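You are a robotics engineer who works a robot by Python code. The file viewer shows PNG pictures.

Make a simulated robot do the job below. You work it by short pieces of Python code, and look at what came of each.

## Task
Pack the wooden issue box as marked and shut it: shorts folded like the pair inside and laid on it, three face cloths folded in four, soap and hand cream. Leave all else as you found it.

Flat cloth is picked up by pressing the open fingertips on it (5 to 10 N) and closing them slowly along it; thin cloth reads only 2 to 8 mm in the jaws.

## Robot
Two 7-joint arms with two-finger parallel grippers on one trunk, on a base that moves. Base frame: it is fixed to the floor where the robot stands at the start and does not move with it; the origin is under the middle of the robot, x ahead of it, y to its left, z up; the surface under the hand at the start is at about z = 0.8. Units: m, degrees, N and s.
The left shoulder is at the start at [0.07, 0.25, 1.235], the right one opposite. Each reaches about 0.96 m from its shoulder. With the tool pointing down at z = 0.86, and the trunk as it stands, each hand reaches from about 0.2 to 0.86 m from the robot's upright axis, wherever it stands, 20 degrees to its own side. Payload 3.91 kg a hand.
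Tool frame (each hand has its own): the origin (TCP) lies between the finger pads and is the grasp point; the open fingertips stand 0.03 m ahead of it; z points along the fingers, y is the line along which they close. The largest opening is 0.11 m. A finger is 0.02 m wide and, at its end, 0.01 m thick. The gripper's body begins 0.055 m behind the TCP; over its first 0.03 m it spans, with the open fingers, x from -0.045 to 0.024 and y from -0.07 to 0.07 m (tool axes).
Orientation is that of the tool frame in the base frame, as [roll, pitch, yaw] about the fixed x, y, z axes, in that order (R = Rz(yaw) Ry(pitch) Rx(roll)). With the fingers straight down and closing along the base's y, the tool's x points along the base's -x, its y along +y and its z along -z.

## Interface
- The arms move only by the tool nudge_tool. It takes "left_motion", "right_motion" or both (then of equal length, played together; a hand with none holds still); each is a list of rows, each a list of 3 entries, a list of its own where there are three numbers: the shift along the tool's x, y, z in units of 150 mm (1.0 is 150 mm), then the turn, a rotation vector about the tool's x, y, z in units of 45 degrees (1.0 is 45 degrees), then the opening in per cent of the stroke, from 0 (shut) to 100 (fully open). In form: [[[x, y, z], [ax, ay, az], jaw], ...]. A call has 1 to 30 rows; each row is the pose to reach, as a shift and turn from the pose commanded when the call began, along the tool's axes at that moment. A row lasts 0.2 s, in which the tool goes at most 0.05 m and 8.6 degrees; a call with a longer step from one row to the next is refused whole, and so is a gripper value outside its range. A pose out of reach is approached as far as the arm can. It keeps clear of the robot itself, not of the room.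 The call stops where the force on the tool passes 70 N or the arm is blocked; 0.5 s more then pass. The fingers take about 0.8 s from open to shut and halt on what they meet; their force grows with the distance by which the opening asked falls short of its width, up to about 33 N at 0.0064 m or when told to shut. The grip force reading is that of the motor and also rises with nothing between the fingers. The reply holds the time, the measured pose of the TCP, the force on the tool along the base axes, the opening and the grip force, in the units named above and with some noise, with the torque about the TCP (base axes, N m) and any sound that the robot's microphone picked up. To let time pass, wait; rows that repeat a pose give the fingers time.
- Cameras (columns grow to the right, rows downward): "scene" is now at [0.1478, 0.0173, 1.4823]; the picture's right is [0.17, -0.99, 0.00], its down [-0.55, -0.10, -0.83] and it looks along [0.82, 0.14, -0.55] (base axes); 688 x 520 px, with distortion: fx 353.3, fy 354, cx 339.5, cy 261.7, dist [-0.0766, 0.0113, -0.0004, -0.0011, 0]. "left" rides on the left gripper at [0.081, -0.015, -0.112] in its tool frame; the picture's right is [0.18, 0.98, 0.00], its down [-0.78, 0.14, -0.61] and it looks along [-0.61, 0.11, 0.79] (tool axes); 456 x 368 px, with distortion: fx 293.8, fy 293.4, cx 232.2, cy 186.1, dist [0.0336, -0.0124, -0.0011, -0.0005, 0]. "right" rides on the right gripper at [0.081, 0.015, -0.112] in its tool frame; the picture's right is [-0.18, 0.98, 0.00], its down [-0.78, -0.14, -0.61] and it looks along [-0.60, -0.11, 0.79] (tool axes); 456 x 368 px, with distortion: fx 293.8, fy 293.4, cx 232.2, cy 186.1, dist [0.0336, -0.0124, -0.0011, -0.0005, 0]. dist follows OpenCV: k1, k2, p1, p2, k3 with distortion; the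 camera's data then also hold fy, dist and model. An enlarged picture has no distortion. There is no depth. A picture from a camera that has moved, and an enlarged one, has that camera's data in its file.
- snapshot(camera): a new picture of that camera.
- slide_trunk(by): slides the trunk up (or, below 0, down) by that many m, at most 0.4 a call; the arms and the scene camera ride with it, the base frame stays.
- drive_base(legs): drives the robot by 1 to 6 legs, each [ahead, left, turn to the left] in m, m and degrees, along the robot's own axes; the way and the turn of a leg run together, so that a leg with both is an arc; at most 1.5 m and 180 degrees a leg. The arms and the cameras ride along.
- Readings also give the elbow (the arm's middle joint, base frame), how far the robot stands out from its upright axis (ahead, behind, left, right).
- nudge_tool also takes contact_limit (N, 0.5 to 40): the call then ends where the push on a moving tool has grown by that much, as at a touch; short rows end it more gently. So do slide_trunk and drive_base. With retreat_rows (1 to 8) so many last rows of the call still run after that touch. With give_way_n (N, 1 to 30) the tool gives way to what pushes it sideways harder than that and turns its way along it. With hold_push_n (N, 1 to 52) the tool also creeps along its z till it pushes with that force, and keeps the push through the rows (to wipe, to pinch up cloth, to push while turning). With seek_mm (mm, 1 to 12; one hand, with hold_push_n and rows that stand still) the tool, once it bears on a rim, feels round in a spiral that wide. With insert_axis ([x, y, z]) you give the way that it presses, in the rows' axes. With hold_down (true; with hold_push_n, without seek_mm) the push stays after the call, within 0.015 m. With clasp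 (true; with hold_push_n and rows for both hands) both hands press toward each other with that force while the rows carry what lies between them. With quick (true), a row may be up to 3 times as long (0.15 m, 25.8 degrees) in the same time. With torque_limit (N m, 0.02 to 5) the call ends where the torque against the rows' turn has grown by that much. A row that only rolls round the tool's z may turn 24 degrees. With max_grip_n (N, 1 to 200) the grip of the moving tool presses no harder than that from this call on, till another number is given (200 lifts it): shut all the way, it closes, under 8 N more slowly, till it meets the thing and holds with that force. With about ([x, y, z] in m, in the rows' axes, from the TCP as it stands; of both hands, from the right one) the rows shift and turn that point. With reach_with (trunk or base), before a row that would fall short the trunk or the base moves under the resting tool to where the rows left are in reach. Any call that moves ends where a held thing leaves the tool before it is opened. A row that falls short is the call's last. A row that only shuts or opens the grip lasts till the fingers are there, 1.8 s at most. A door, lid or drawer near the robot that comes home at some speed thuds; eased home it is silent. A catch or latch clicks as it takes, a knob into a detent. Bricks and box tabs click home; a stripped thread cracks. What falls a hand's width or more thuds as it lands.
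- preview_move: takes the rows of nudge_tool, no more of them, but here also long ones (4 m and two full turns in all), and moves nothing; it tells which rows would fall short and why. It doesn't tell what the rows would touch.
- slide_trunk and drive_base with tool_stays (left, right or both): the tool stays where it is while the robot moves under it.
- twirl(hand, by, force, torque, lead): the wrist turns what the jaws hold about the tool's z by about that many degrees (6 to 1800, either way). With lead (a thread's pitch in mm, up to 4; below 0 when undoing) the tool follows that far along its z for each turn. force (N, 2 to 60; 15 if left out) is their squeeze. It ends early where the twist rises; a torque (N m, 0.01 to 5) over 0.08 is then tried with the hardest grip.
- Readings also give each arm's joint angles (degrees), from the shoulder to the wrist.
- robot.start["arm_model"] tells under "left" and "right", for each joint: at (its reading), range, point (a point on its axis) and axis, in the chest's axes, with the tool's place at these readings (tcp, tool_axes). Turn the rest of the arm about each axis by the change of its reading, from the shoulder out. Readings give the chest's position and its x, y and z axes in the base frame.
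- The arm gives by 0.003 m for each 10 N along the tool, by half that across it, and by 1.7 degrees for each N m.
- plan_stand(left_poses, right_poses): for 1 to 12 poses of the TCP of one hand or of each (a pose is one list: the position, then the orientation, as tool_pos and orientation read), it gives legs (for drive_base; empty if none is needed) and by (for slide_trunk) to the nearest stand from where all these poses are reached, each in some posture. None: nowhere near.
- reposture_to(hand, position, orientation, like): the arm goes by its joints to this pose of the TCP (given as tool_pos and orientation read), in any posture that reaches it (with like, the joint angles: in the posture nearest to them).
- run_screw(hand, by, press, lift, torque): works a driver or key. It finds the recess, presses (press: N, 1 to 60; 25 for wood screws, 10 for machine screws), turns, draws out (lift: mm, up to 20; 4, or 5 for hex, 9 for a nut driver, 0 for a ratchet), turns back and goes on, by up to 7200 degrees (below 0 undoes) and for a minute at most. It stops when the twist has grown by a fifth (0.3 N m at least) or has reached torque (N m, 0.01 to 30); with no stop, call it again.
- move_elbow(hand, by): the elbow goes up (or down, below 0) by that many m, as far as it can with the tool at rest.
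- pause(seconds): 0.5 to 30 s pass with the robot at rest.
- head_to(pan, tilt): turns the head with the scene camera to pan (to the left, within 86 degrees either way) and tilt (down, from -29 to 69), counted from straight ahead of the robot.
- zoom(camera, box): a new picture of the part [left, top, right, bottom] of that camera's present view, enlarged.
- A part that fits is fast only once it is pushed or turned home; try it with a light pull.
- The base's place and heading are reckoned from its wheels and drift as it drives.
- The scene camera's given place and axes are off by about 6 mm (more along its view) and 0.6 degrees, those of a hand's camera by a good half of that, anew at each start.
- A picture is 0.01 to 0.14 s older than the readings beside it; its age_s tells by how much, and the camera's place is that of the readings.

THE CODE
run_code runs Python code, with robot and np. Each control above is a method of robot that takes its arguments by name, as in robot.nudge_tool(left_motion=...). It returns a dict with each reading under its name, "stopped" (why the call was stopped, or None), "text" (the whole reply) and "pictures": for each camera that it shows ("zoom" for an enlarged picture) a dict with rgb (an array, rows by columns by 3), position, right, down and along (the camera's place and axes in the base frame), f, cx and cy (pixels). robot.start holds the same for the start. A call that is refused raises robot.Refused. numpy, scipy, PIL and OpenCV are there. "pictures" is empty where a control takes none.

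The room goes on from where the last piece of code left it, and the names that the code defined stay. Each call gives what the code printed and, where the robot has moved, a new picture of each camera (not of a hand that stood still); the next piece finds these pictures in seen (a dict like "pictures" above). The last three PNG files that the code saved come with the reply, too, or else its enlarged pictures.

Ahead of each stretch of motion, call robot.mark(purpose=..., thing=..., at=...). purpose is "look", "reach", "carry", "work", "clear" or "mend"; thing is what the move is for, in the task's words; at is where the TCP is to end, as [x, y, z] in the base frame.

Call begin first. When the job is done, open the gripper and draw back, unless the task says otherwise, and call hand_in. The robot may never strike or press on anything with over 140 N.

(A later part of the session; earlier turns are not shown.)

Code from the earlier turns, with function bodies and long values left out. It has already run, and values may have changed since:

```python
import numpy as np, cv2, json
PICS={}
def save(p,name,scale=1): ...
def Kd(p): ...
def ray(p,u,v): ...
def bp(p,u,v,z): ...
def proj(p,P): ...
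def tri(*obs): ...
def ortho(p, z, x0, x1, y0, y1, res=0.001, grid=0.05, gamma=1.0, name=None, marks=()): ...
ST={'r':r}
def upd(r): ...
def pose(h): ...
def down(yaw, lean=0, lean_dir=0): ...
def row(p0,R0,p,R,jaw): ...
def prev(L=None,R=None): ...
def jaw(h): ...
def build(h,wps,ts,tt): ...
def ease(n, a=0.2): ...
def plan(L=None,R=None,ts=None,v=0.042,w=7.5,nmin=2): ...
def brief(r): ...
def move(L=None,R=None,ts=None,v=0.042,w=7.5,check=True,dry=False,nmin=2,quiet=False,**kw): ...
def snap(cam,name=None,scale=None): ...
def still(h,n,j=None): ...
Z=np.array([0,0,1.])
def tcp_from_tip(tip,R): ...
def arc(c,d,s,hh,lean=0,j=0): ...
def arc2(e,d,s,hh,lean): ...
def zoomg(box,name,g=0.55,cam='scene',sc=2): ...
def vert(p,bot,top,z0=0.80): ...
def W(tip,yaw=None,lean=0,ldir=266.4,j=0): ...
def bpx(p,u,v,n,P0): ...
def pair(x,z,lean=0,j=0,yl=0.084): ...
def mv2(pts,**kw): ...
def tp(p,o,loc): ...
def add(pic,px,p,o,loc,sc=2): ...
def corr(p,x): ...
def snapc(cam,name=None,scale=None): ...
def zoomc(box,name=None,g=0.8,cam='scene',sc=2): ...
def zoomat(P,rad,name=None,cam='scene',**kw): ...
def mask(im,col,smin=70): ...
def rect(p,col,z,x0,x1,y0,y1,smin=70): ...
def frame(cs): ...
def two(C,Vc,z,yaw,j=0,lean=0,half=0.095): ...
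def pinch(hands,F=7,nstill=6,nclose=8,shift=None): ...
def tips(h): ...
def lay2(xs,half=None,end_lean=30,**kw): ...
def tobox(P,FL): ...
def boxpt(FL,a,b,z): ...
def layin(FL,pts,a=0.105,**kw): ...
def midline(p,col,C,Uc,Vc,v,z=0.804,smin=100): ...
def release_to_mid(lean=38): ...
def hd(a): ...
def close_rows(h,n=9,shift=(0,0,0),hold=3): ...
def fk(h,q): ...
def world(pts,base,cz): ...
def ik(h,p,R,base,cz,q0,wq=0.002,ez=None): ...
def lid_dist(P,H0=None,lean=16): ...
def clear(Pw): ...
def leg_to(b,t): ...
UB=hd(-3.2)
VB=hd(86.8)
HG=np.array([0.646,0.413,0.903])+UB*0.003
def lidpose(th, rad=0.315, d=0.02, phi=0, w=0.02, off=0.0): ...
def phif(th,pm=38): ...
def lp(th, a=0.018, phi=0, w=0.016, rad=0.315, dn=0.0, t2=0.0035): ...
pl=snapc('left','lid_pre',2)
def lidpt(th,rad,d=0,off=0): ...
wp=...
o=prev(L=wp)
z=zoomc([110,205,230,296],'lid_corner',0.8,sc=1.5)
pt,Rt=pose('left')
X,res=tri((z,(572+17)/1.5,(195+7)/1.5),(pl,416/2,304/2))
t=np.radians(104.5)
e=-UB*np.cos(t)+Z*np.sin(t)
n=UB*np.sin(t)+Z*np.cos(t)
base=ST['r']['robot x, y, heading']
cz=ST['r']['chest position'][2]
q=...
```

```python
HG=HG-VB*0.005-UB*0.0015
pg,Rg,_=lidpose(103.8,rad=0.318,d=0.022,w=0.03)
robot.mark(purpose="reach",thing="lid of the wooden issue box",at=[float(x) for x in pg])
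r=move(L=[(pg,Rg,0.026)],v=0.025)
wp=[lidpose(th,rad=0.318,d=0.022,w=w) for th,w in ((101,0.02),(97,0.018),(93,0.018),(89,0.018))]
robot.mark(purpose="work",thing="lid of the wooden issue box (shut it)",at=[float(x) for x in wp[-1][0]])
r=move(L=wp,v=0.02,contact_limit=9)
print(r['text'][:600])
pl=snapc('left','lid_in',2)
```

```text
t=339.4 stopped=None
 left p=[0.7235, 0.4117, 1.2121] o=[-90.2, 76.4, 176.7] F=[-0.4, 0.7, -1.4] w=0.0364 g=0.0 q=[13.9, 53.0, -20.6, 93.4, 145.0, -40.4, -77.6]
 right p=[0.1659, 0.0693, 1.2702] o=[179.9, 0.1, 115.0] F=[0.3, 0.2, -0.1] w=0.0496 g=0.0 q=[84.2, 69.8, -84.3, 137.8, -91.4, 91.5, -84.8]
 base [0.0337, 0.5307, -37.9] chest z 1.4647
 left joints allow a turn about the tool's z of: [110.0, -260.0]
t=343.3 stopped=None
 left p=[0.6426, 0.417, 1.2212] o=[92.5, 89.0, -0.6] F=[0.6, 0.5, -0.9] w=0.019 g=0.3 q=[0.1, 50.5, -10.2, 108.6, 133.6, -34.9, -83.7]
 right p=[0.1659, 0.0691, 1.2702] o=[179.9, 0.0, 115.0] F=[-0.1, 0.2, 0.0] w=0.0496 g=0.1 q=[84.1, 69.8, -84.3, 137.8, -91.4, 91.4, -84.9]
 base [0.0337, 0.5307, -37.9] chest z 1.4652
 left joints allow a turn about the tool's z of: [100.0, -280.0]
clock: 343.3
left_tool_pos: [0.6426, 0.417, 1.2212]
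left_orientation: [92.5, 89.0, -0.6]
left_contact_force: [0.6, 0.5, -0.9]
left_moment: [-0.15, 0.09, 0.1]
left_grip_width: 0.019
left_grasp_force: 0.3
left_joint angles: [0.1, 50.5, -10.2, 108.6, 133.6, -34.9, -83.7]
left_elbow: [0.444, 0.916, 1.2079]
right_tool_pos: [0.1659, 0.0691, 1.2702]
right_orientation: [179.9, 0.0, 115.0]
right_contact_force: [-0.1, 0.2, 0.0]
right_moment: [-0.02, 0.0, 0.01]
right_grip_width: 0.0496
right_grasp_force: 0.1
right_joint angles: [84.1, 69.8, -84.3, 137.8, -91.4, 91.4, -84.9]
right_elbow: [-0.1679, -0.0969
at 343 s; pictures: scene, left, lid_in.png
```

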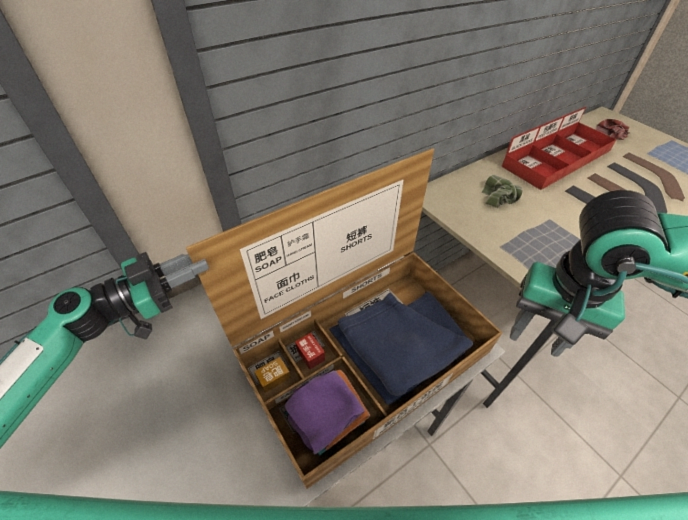

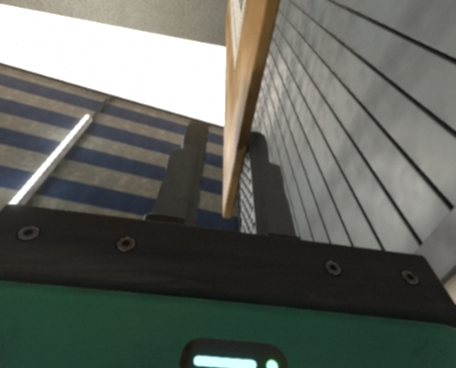

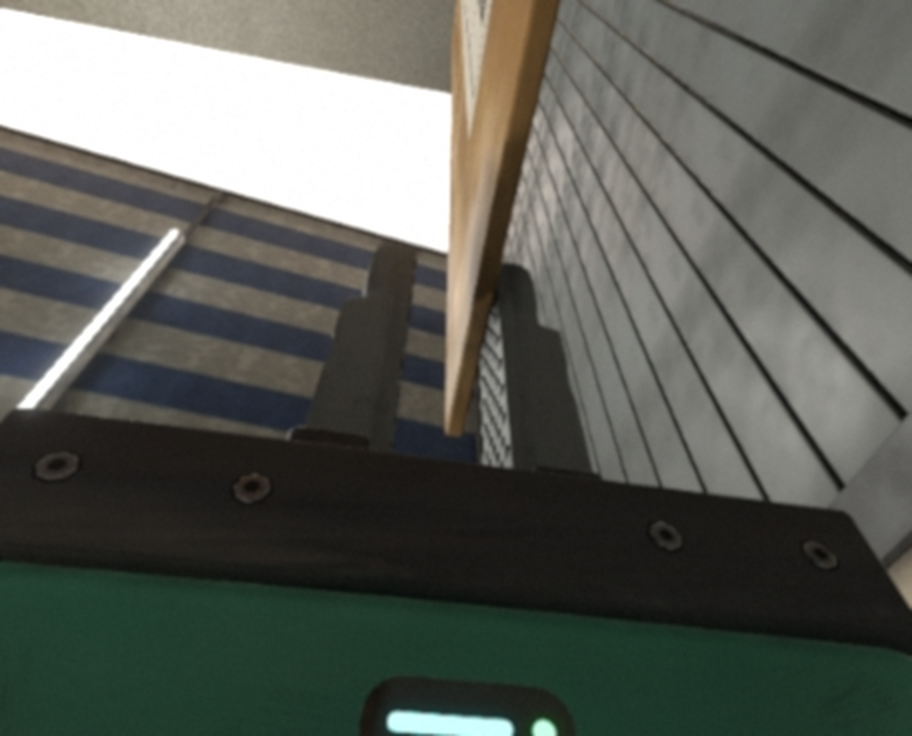

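```python
def lpp(th):
    ph=phif(th); k=ph/38
    return lp(th,a=0.022-0.005*k,phi=ph,w=0.019+0.018*min(1,k*1.3),rad=0.318+0.004*k)
wp=[lpp(th) for th in (82,76,70,64,58,52,46,40,34,28,22,16,10)]
robot.mark(purpose="work",thing="lid of the wooden issue box (shut it)",at=[float(x) for x in wp[-1][0]])
r=move(L=wp,v=0.026,w=6)
print(r['left_elbow'],r['left_moment'])
pl=snapc('left','lid_10',2)
z=zoomc([190,370,370,506],'lid_10s',0.7,sc=1.5)
```

```text
t=347.6 stopped=None
 left p=[0.3325, 0.4214, 0.9748] o=[128.0, 10.1, -3.4] F=[-0.6, 1.7, -2.8] w=0.0367 g=1.5 q=[-21.7, 36.2, -32.1, 121.8, 44.4, -35.7, -114.1]
 right p=[0.1656, 0.0685, 1.2699] o=[179.9, 0.0, 115.0] F=[-0.3, 0.0, -0.2] w=0.0496 g=0.1 q=[84.1, 69.7, -84.4, 137.5, -91.5, 91.4, -85.0]
 base [0.0337, 0.5307, -37.9] chest z 1.4656
 left joints allow a turn about the tool's z of: [200.0, -160.0]
[0.296, 0.9299, 1.1541] [-0.16, 0.0, 0.0]
at 348 s; pictures: scene, left, lid_10.png, lid_10s.png
```

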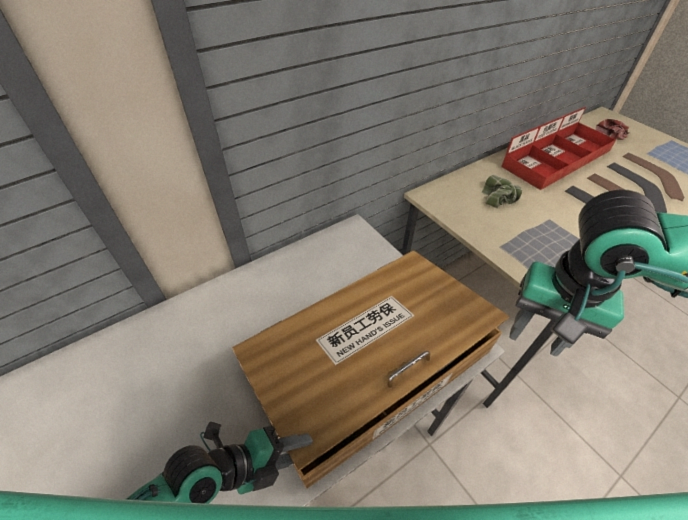

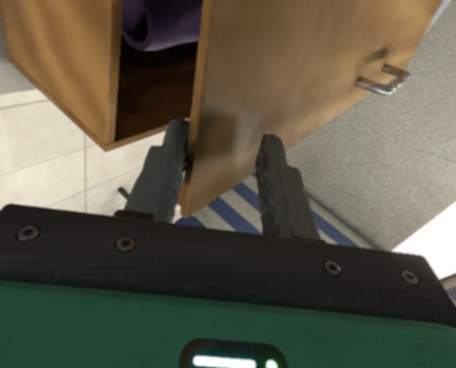

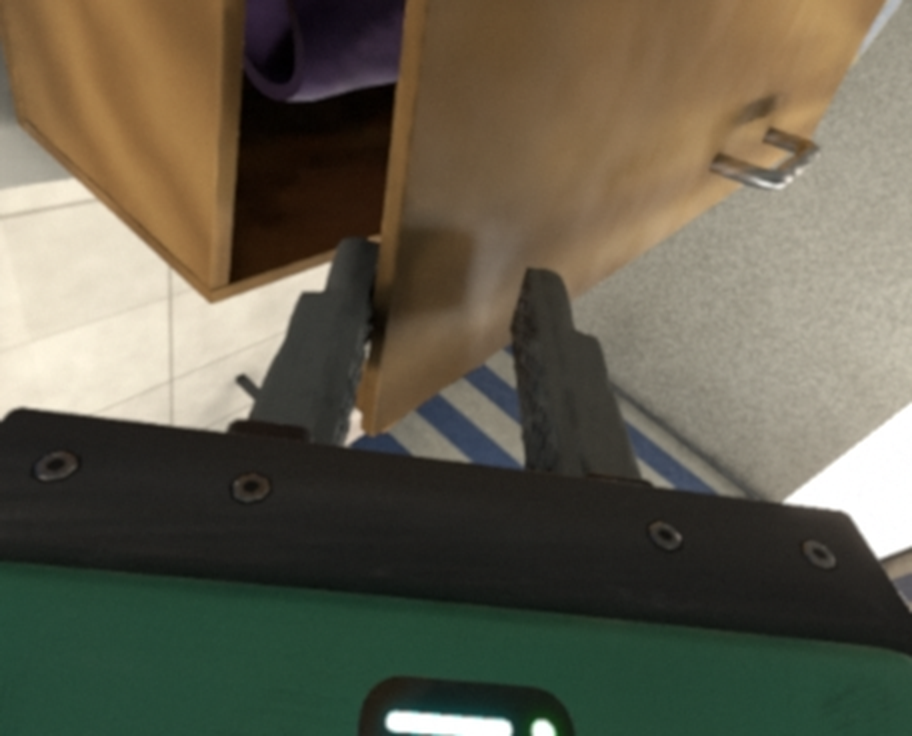

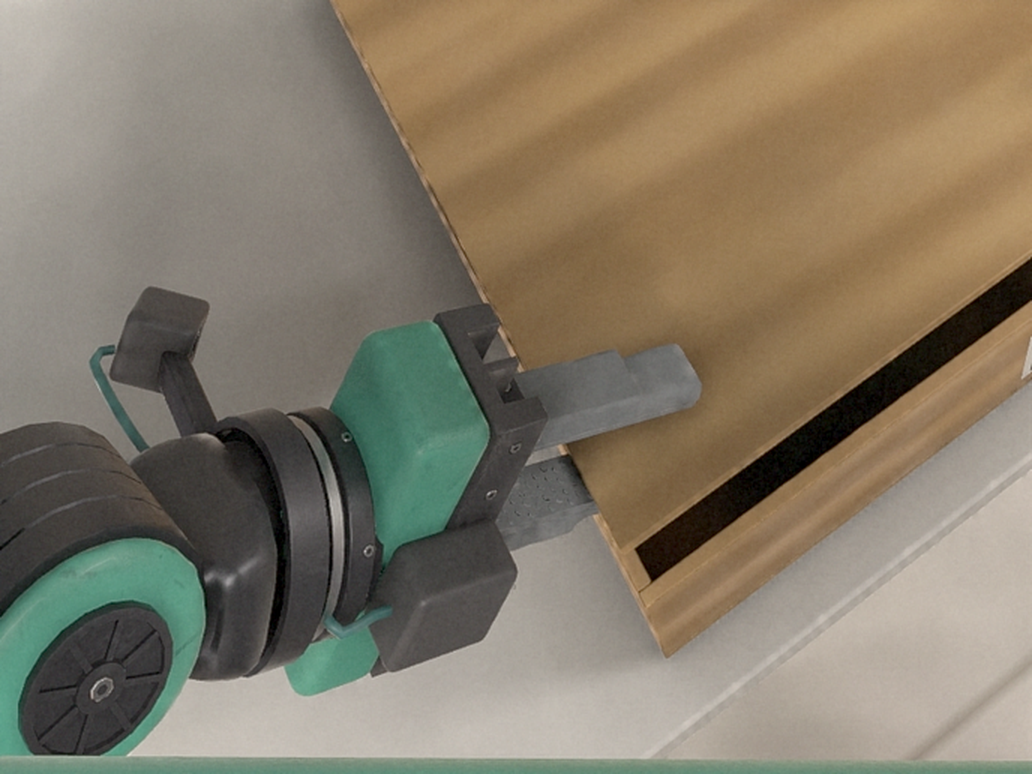

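```python
z2=zoomc([268,420,348,481],'lid_10z',0.7,sc=1.5)
pt,Rt=pose('left'); w=ST['r']['left_grip_width']
for sx in (-0.01,0.01):
    for sy in (w/2,w/2+0.01):
        print(sx,sy,(proj(z2,pt+Rt.apply([sx,sy,0.03]))*1.5).round(0))
FLt=HG-UB*0.355; FLt[2]=0.9
print('FL top pred',FLt,(proj(z2,FLt)*1.5).round(0),(proj(pl,FLt)*2).round(0))
C=lidpt(10,0.355,0,0.0035); print('lid corner top pred',C,(proj(z2,C)*1.5).round(0),(proj(pl,C)*2).round(0))
zl=zoomc([80,80,260,225],'lid_10l',0.7,cam='left',sc=2)
print((proj(zl,FLt)*2).round(0),(proj(zl,C)*2).round(0))
for sx in (-0.01,0.01):
    for sy in (-w/2,-w/2-0.01):
        print(sx,sy,(proj(zl,pt+Rt.apply([sx,sy,0.03]))*2).round(0))
```

```text
-0.01 0.01835 [[533. 332.]]
-0.01 0.02835 [[559. 287.]]
0.01 0.01835 [[474. 227.]]
0.01 0.02835 [[499. 182.]]
FL top pred [0.2928 0.4277 0.9   ] [[448. 762.]] [[231. 305.]]
lid corner top pred [0.2988 0.4274 0.9681] [[391. 634.]] [[388. 434.]]
[[179. 371.]] [[574. 700.]]
-0.01 -0.01835 [[564. 392.]]
-0.01 -0.02835 [[473. 378.]]
0.01 -0.01835 [[582. 231.]]
0.01 -0.02835 [[485. 215.]]
at 348 s; pictures: lid_10z.png, lid_10l.png
```

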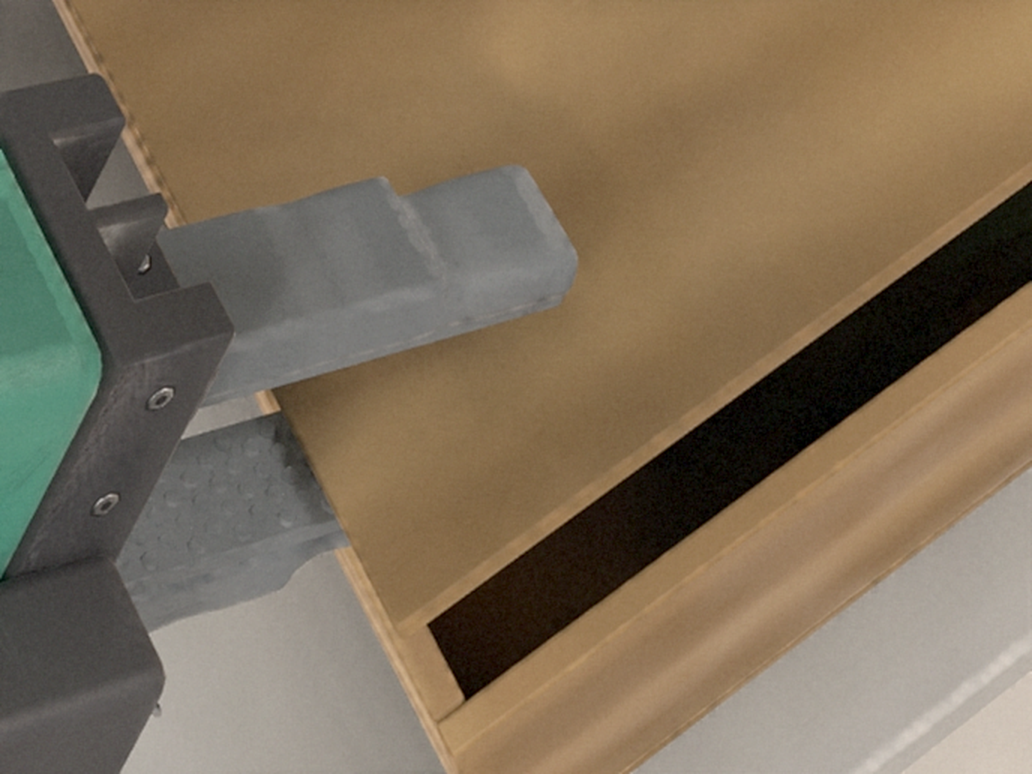

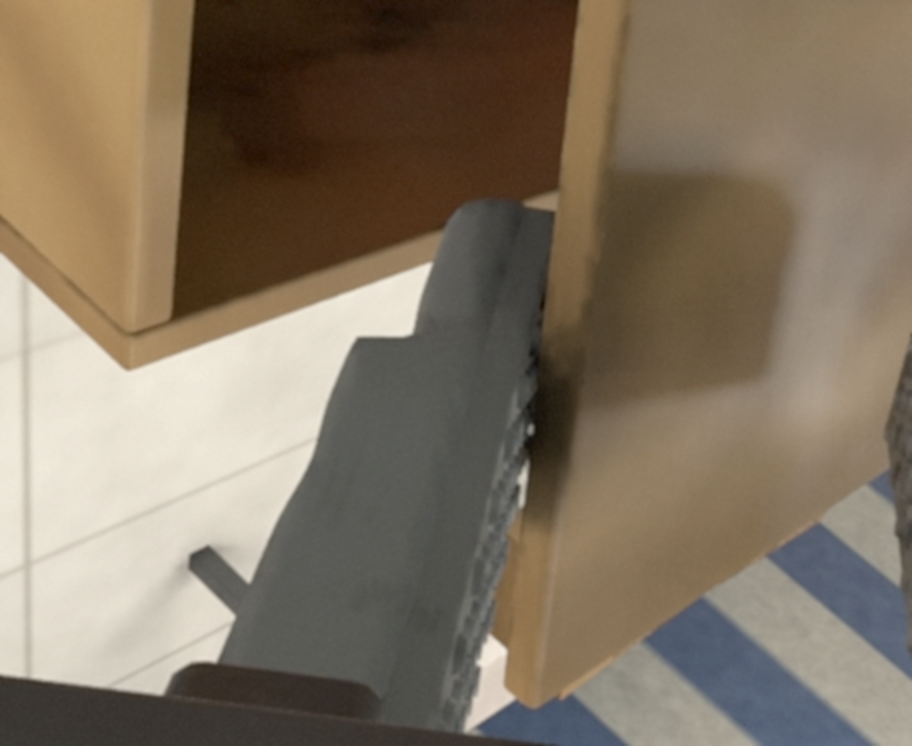

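```python
def rel(X): 
    d=X-HG; return np.array([d@UB,d@VB,X[2]]).round(4)
Xc,res=tri((z2,(400-25)/1.5,(632+25)/1.5),(zl,(538+27)/2,(707+18)/2)); print('lid corner top',rel(Xc),res)
Xf,res=tri((z2,(455-22)/1.5,(755+22)/1.5),(zl,(128+22)/2,(368+15)/2)); print('box FL top',rel(Xf),res)
Xf2,res=tri((z2,(455-22)/1.5,(755+22)/1.5),(zl,(128)/2,(368)/2)); print('box FL top (hand cam as given)',rel(Xf2),res)
print('lower tip inner',rel(pt+Rt.apply([0,-w/2,0.03])),'outer',rel(pt+Rt.apply([0,-w/2-0.01,0.03])))
```

```text
lid corner top [-0.3503  0.0029  0.9694] [0.0005991231199080505, 0.0005991231199079848]
box FL top [-0.3555  0.0033  0.8996] [0.0003244738923932688, 0.00032447389239328317]
box FL top (hand cam as given) [-0.3551  0.0037  0.8963] [0.0007757074699980554, 0.0007757074699981381]
lower tip inner [-0.3208 -0.0164  0.9424] outer [-0.3222 -0.0103  0.9346]
at 348 s; pictures: none, as the robot has not moved
```

```python
from scipy.interpolate import PchipInterpolator
V0=0.0032; ZR=0.8988; ph=38; f=np.radians(ph)
def wedge(a,h0,w=0.037):
    gap=max(0,h0+max(a,0)*np.tan(f)); th=np.degrees(gap/0.322)
    _,R,_=lp(th,phi=ph,w=w)
    Pl=HG-UB*0.3215+VB*(V0-a); Pl[2]=ZR+h0
    return (Pl-R.apply([0,-w/2,0.03]),R,w)
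p0,R0=pose('left'); print('start check',wedge(0.0196,0.0436)[0]-p0,np.degrees((wedge(0.0196,0.0436)[1]*R0.inv()).magnitude()))
T=[0,7,11,15,19,23]; A=[0.0196,0.012,0.007,0.003,0.0,-0.004]; H=[0.0436,0.0115,0.0088,0.0042,0.0006,-0.002]
fa,fh=PchipInterpolator(T,A),PchipInterpolator(T,H)
ws=[wedge(float(fa(i)),float(fh(i))) for i in range(1,24)]
rows=[row(p0,R0,p,R,j) for p,R,j in ws]
print(robot.preview_move(left_motion=rows)['text'])
robot.mark(purpose="work",thing="lid of the wooden issue box (ease it home)",at=[float(x) for x in ws[-1][0]])
r=upd(robot.nudge_tool(left_motion=rows,contact_limit=7)); ST['jaw_left']=0.037; brief(r)
print([ (k,v) for k,v in r.items() if 'sound' in k or 'hear' in k]); print(r['text'][-500:])
zl=zoomc([80,80,260,225],'lid_0l',0.7,cam='left',sc=2)
```

```text
start check [-0.0005 -0.      0.0001] 0.4319418724066833
every row is in reach
t=350.7 stopped=stopped in row 12 (left hand): the force on the tool changed by as much as was asked; the commanded pose now lies on the row's line, as far along as the tool got
 left p=[0.328, 0.4303, 0.9426] o=[127.1, 2.5, -3.3] F=[-0.6, -0.6, -0.6] w=0.0364 g=0.1 q=[-24.4, 35.1, -33.4, 117.8, 37.5, -27.9, -118.2]
 right p=[0.1652, 0.0683, 1.2698] o=[179.9, 0.0, 115.0] F=[-0.1, 0.2, -0.2] w=0.0496 g=0.1 q=[84.1, 69.7, -84.4, 137.6, -91.5, 91.4, -85.0]
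 base [0.0337, 0.5307, -37.9] chest z 1.4656
 left joints allow a turn about the tool's z of: [190.0, -150.0] | stopped in row 12 (left hand): the force on the tool changed by as much as was asked; the commanded pose now lies on the row's line, as far along as the tool got
[]
s allow a turn about the tool's z of: [190.0, -150.0]
trunk travel left (down, up): [-0.901, 0.039]
robot x, y, heading: [0.0337, 0.5307, -37.9]
stands out: [0.44, 0.29, 0.55, 0.69]
chest position: [0.0331, 0.5282, 1.4656]
chest axes: [[0.791, -0.6118, -0.0018], [0.6118, 0.791, 0.0007], [0.001, -0.0017, 1.0]]
head pan, tilt: [0.0, 48.1]
stopped in row 12 (left hand): the force on the tool changed by as much as was asked; the commanded pose now lies on the row's line, as far along as the tool got
at 351 s; pictures: scene, left, lid_0l.png
```

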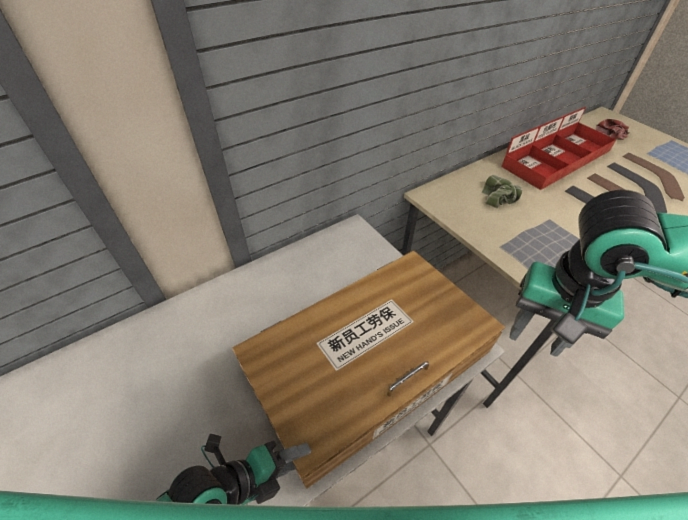

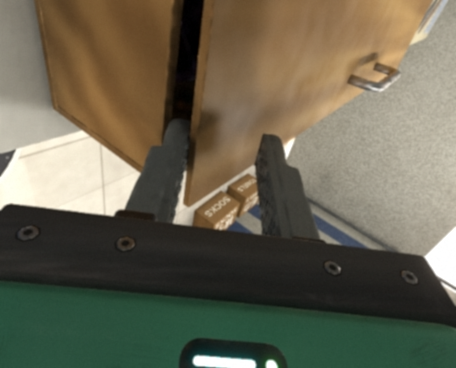

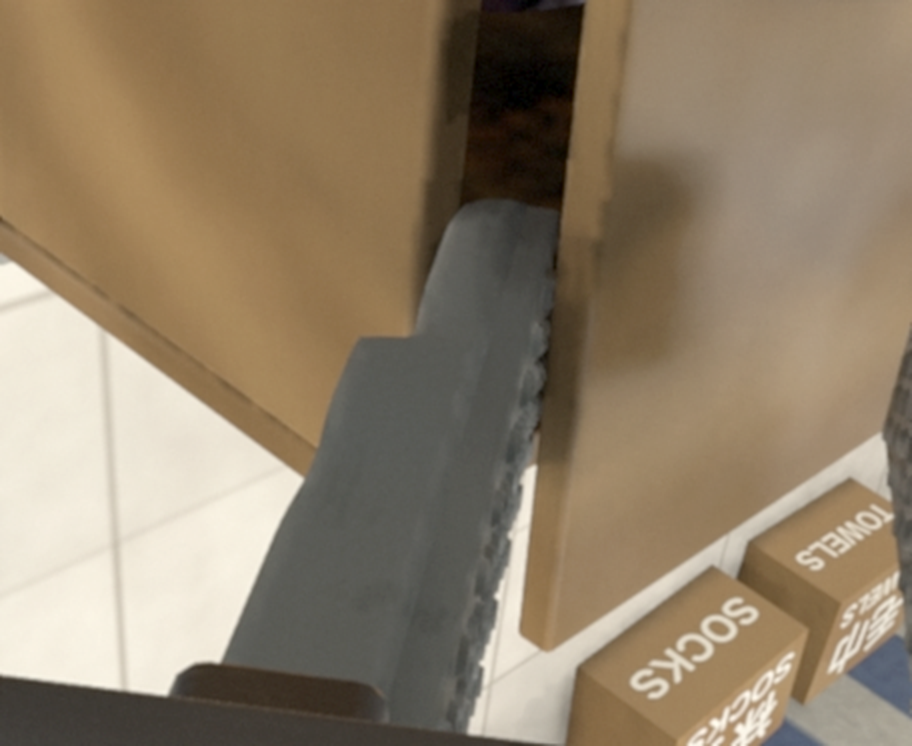

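```python
p0,R0=pose('left'); Pl=p0+R0.apply([0,-0.037/2,0.03]); a1=V0-(Pl-HG)@VB; h1=Pl[2]-ZR; print('a,h',a1,h1)
T=[0,3,7,11,15]; A=[a1,a1-0.003,a1-0.0065,a1-0.0095,a1-0.014]; H=[h1,h1-0.0003,h1-0.0035,h1-0.007,h1-0.0095]
fa,fh=PchipInterpolator(T,A),PchipInterpolator(T,H)
ws=[wedge(float(fa(i)),float(fh(i))) for i in range(1,16)]
rows=[row(p0,R0,p,R,j) for p,R,j in ws]
robot.mark(purpose="work",thing="lid of the wooden issue box (ease it home)",at=[float(x) for x in ws[-1][0]])
r=upd(robot.nudge_tool(left_motion=rows,contact_limit=8)); brief(r)
print([l for l in r['text'].split('\n') if 'sound' in l or 'hear' in l or 'thud' in l or 'click' in l])
zl=zoomc([80,80,260,225],'lid_1l',0.7,cam='left',sc=2)
```

```text
a,h 0.011443863018938741 0.01097972507335343
t=352.3 stopped=stopped in row 6 (left hand): the force on the tool changed by as much as was asked; the commanded pose now lies on the row's line, as far along as the tool got
 left p=[0.3292, 0.4331, 0.9433] o=[128.2, 2.6, -3.2] F=[-0.9, 0.8, -1.7] w=0.0364 g=0.7 q=[-24.5, 35.0, -32.9, 118.4, 36.5, -29.6, -117.2]
 right p=[0.1656, 0.069, 1.2699] o=[179.9, 0.1, 115.0] F=[0.2, -0.4, -0.1] w=0.0496 g=0.1 q=[84.1, 69.7, -84.4, 137.5, -91.5, 91.4, -85.0]
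 base [0.0337, 0.5309, -37.9] chest z 1.4655
 left joints allow a turn about the tool's z of: [190.0, -140.0] | stopped in row 6 (left hand): the force on the tool changed by as much as was asked; the commanded pose now lies on the row's line, as far along as the tool got
[]
at 352 s; pictures: scene, lid_1l.png
```

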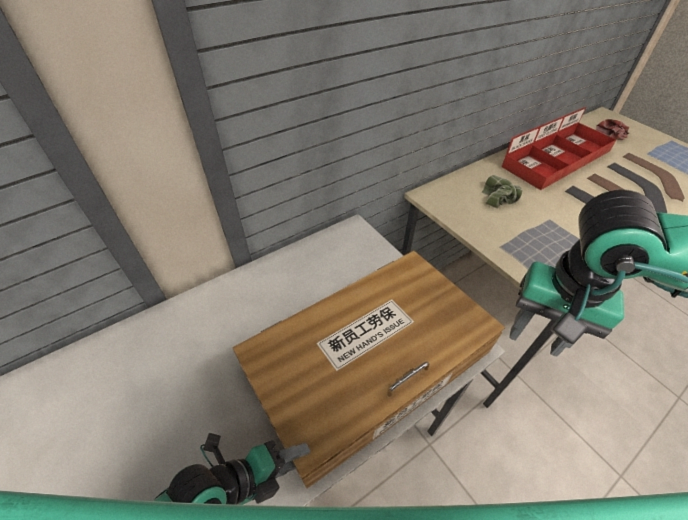

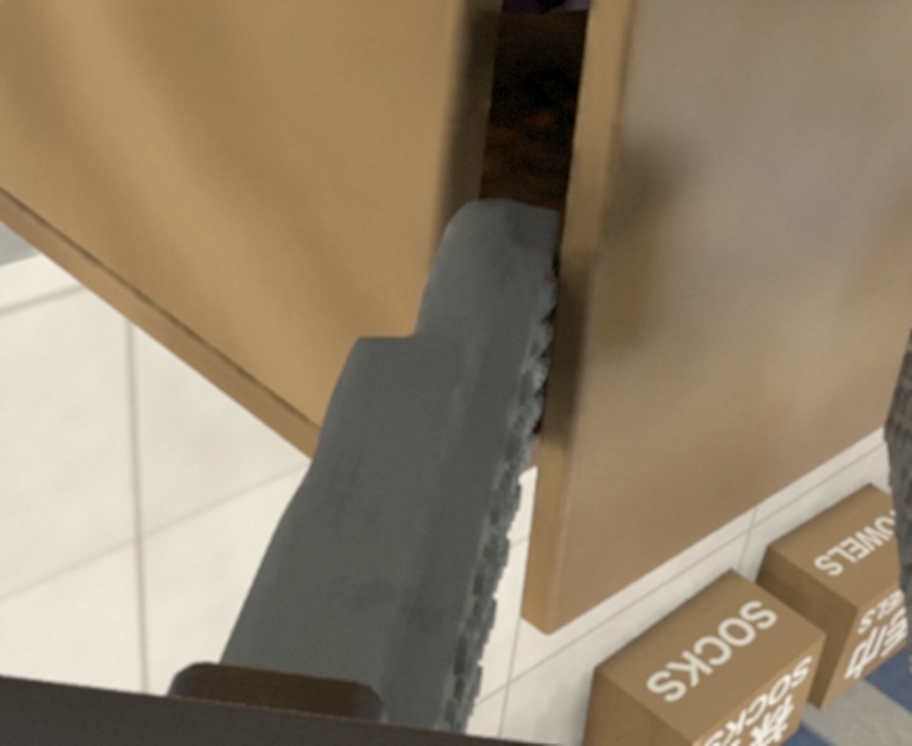

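```python
p0,R0=pose('left'); Pl=p0+R0.apply([0,-0.037/2,0.03]); a1=V0-(Pl-HG)@VB; h1=Pl[2]-ZR; print('a,h',a1,h1)
T=[0,4,8,12,15]; A=[a1,0.0038,0.0008,-0.0025,-0.006]; H=[h1,max(h1,0.011),0.0078,0.0038,0.002]
fa,fh=PchipInterpolator(T,A),PchipInterpolator(T,H)
ws=[wedge(float(fa(i)),float(fh(i))) for i in range(1,16)]
rows=[row(p0,R0,p,R,j) for p,R,j in ws]
robot.mark(purpose="work",thing="lid of the wooden issue box (ease it home)",at=[float(x) for x in ws[-1][0]])
r=upd(robot.nudge_tool(left_motion=rows,contact_limit=12)); brief(r)
print([l for l in r['text'].split('\n') if 'sound' in l or 'hear' in l or 'thud' in l or 'click' in l])
zl=zoomc([80,80,260,225],'lid_2l',0.7,cam='left',sc=2)
```

```text
a,h 0.007950744902923822 0.011443460083325308
t=355.6 stopped=None
 left p=[0.3278, 0.4476, 0.9352] o=[128.3, 0.4, -3.2] F=[0.1, 0.5, -0.5] w=0.0364 g=0.1 q=[-26.5, 36.2, -32.7, 117.9, 34.8, -26.5, -118.0]
 right p=[0.1653, 0.0685, 1.2698] o=[179.9, 0.0, 115.0] F=[-0.1, -0.2, 0.0] w=0.0496 g=0.1 q=[84.1, 69.7, -84.4, 137.5, -91.5, 91.4, -85.0]
 base [0.0337, 0.5307, -37.9] chest z 1.4655
 left joints allow a turn about the tool's z of: [190.0, -150.0]
[]
at 356 s; pictures: scene, left, lid_2l.png
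```

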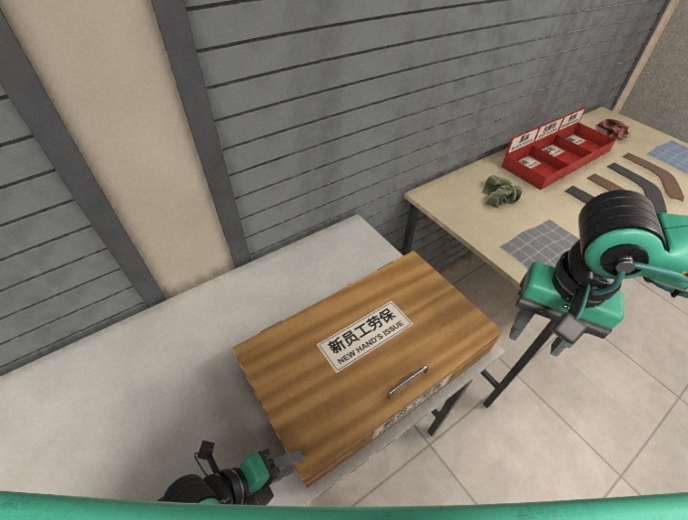

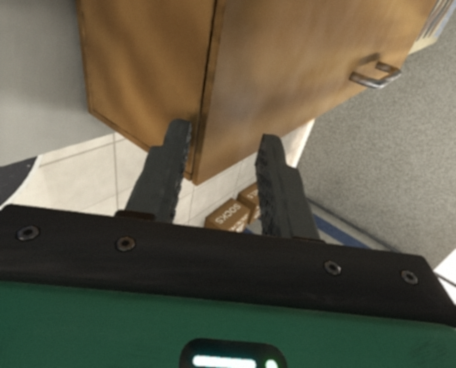

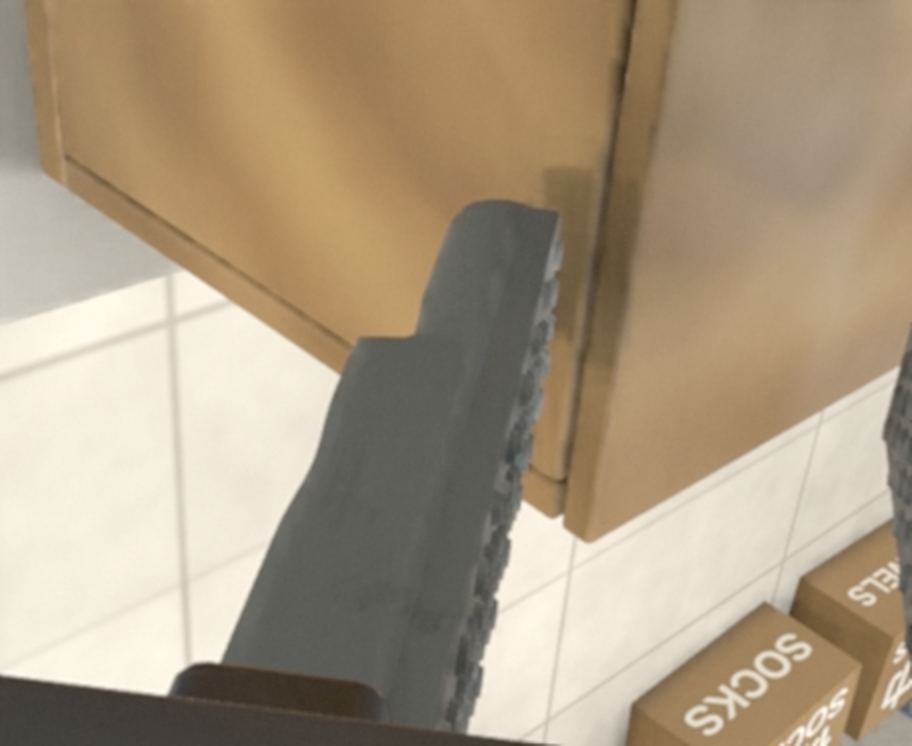

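```python
p0,R0=pose('left')
p1=p0+VB*0.045+Z*0.025+UB*0.005; p2=p0+VB*0.12+Z*0.085+UB*0.06
robot.mark(purpose="clear",thing="lid of the wooden issue box",at=[float(x) for x in p2])
r=move(L=[(p1,R0,0.05),(p2,R0,0.10)],v=0.035)
pl=snapc('left','shut_l',2)
z=zoomc([220,240,520,500],'shut_s',0.8,sc=1.6)
```

```text
t=357.3 stopped=None
 left p=[0.3942, 0.5638, 1.0209] o=[128.6, 0.3, -3.1] F=[0.0, 0.3, -0.4] w=0.1002 g=0.2 q=[-41.8, 66.1, -19.5, 129.7, 46.9, -11.5, -110.7]
 right p=[0.1657, 0.0691, 1.2699] o=[179.9, 0.1, 115.0] F=[-0.1, 0.0, 0.0] w=0.0496 g=0.0 q=[84.1, 69.7, -84.4, 137.6, -91.5, 91.4, -85.0]
 base [0.0337, 0.5307, -37.9] chest z 1.4654
 left joints allow a turn about the tool's z of: [170.0, -340.0]
at 357 s; pictures: scene, left, shut_l.png, shut_s.png
```

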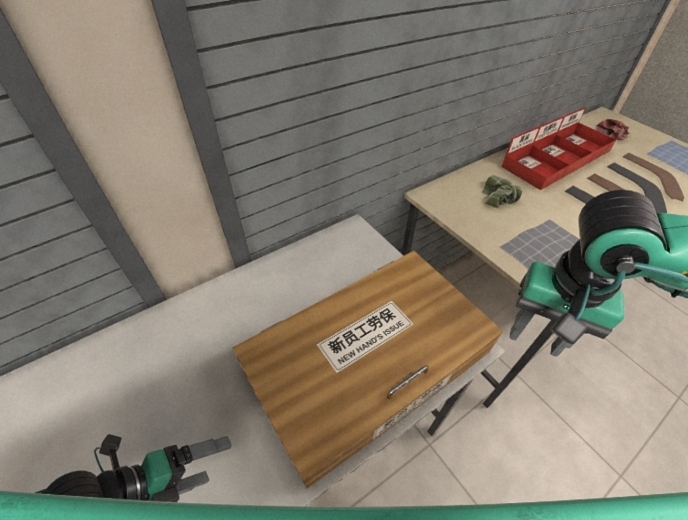

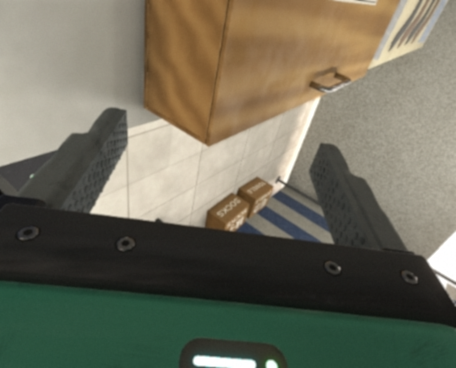

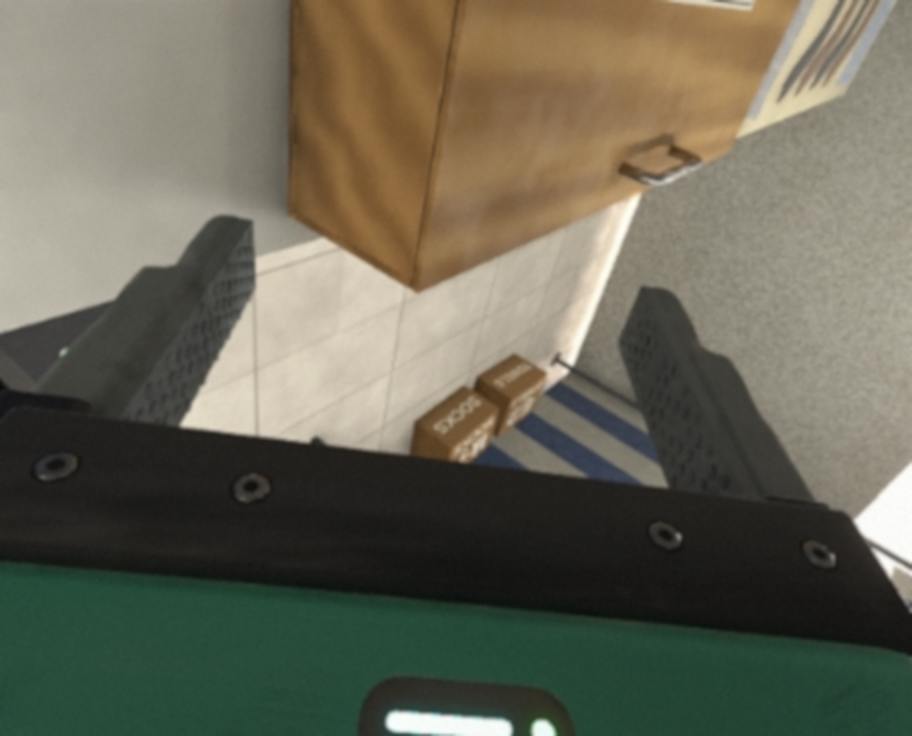

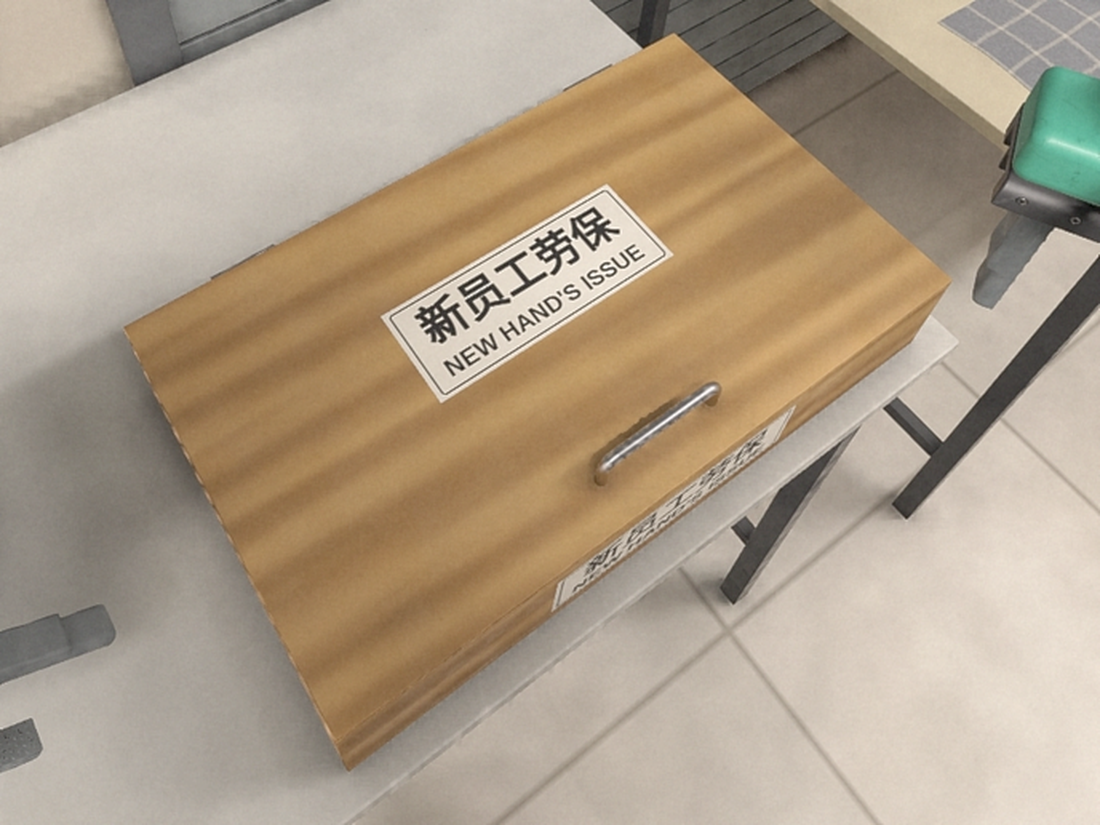

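```python
zl=zoomc([130,0,320,153],'seam',0.8,cam='left',sc=2)
zz=zoomc([220,250,510,490],'final_shut',0.8,sc=1)
a=PICS['final_contents']
# bottom front corners of the box, before and after shutting
print('before FLb',bp(a,437/2,1010/2,0.8).round(4),'FRb',bp(a,1202/2,428/2,0.8).round(4))
print('after  FLb',bp(z,348/1.6,771/1.6,0.8).round(4),'FRb',bp(z,910/1.6,344/1.6,0.8).round(4))
```

```text
before FLb [0.2923 0.4258 0.8   ] FRb [ 0.2624 -0.1707  0.8   ]
after  FLb [0.2932 0.4265 0.8   ] FRb [ 0.2636 -0.1707  0.8   ]
at 357 s; pictures: seam.png, final_shut.png
```

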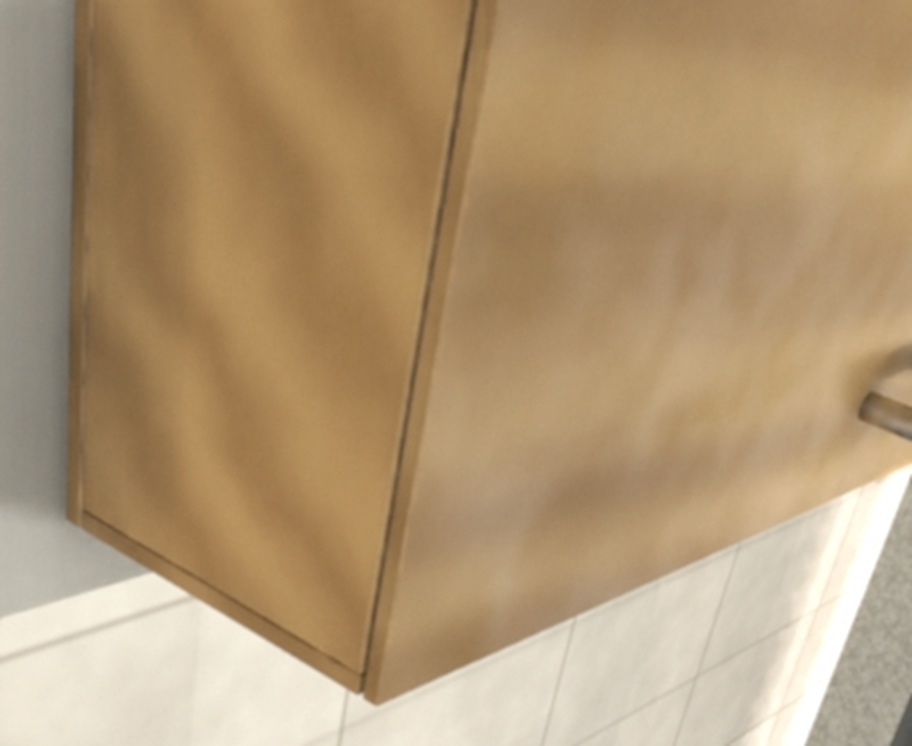

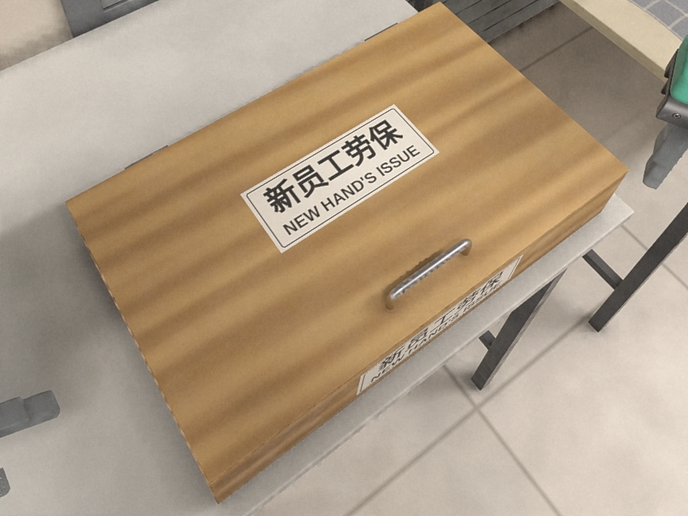

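Request:
hand_in()

```text
Handed in.
```

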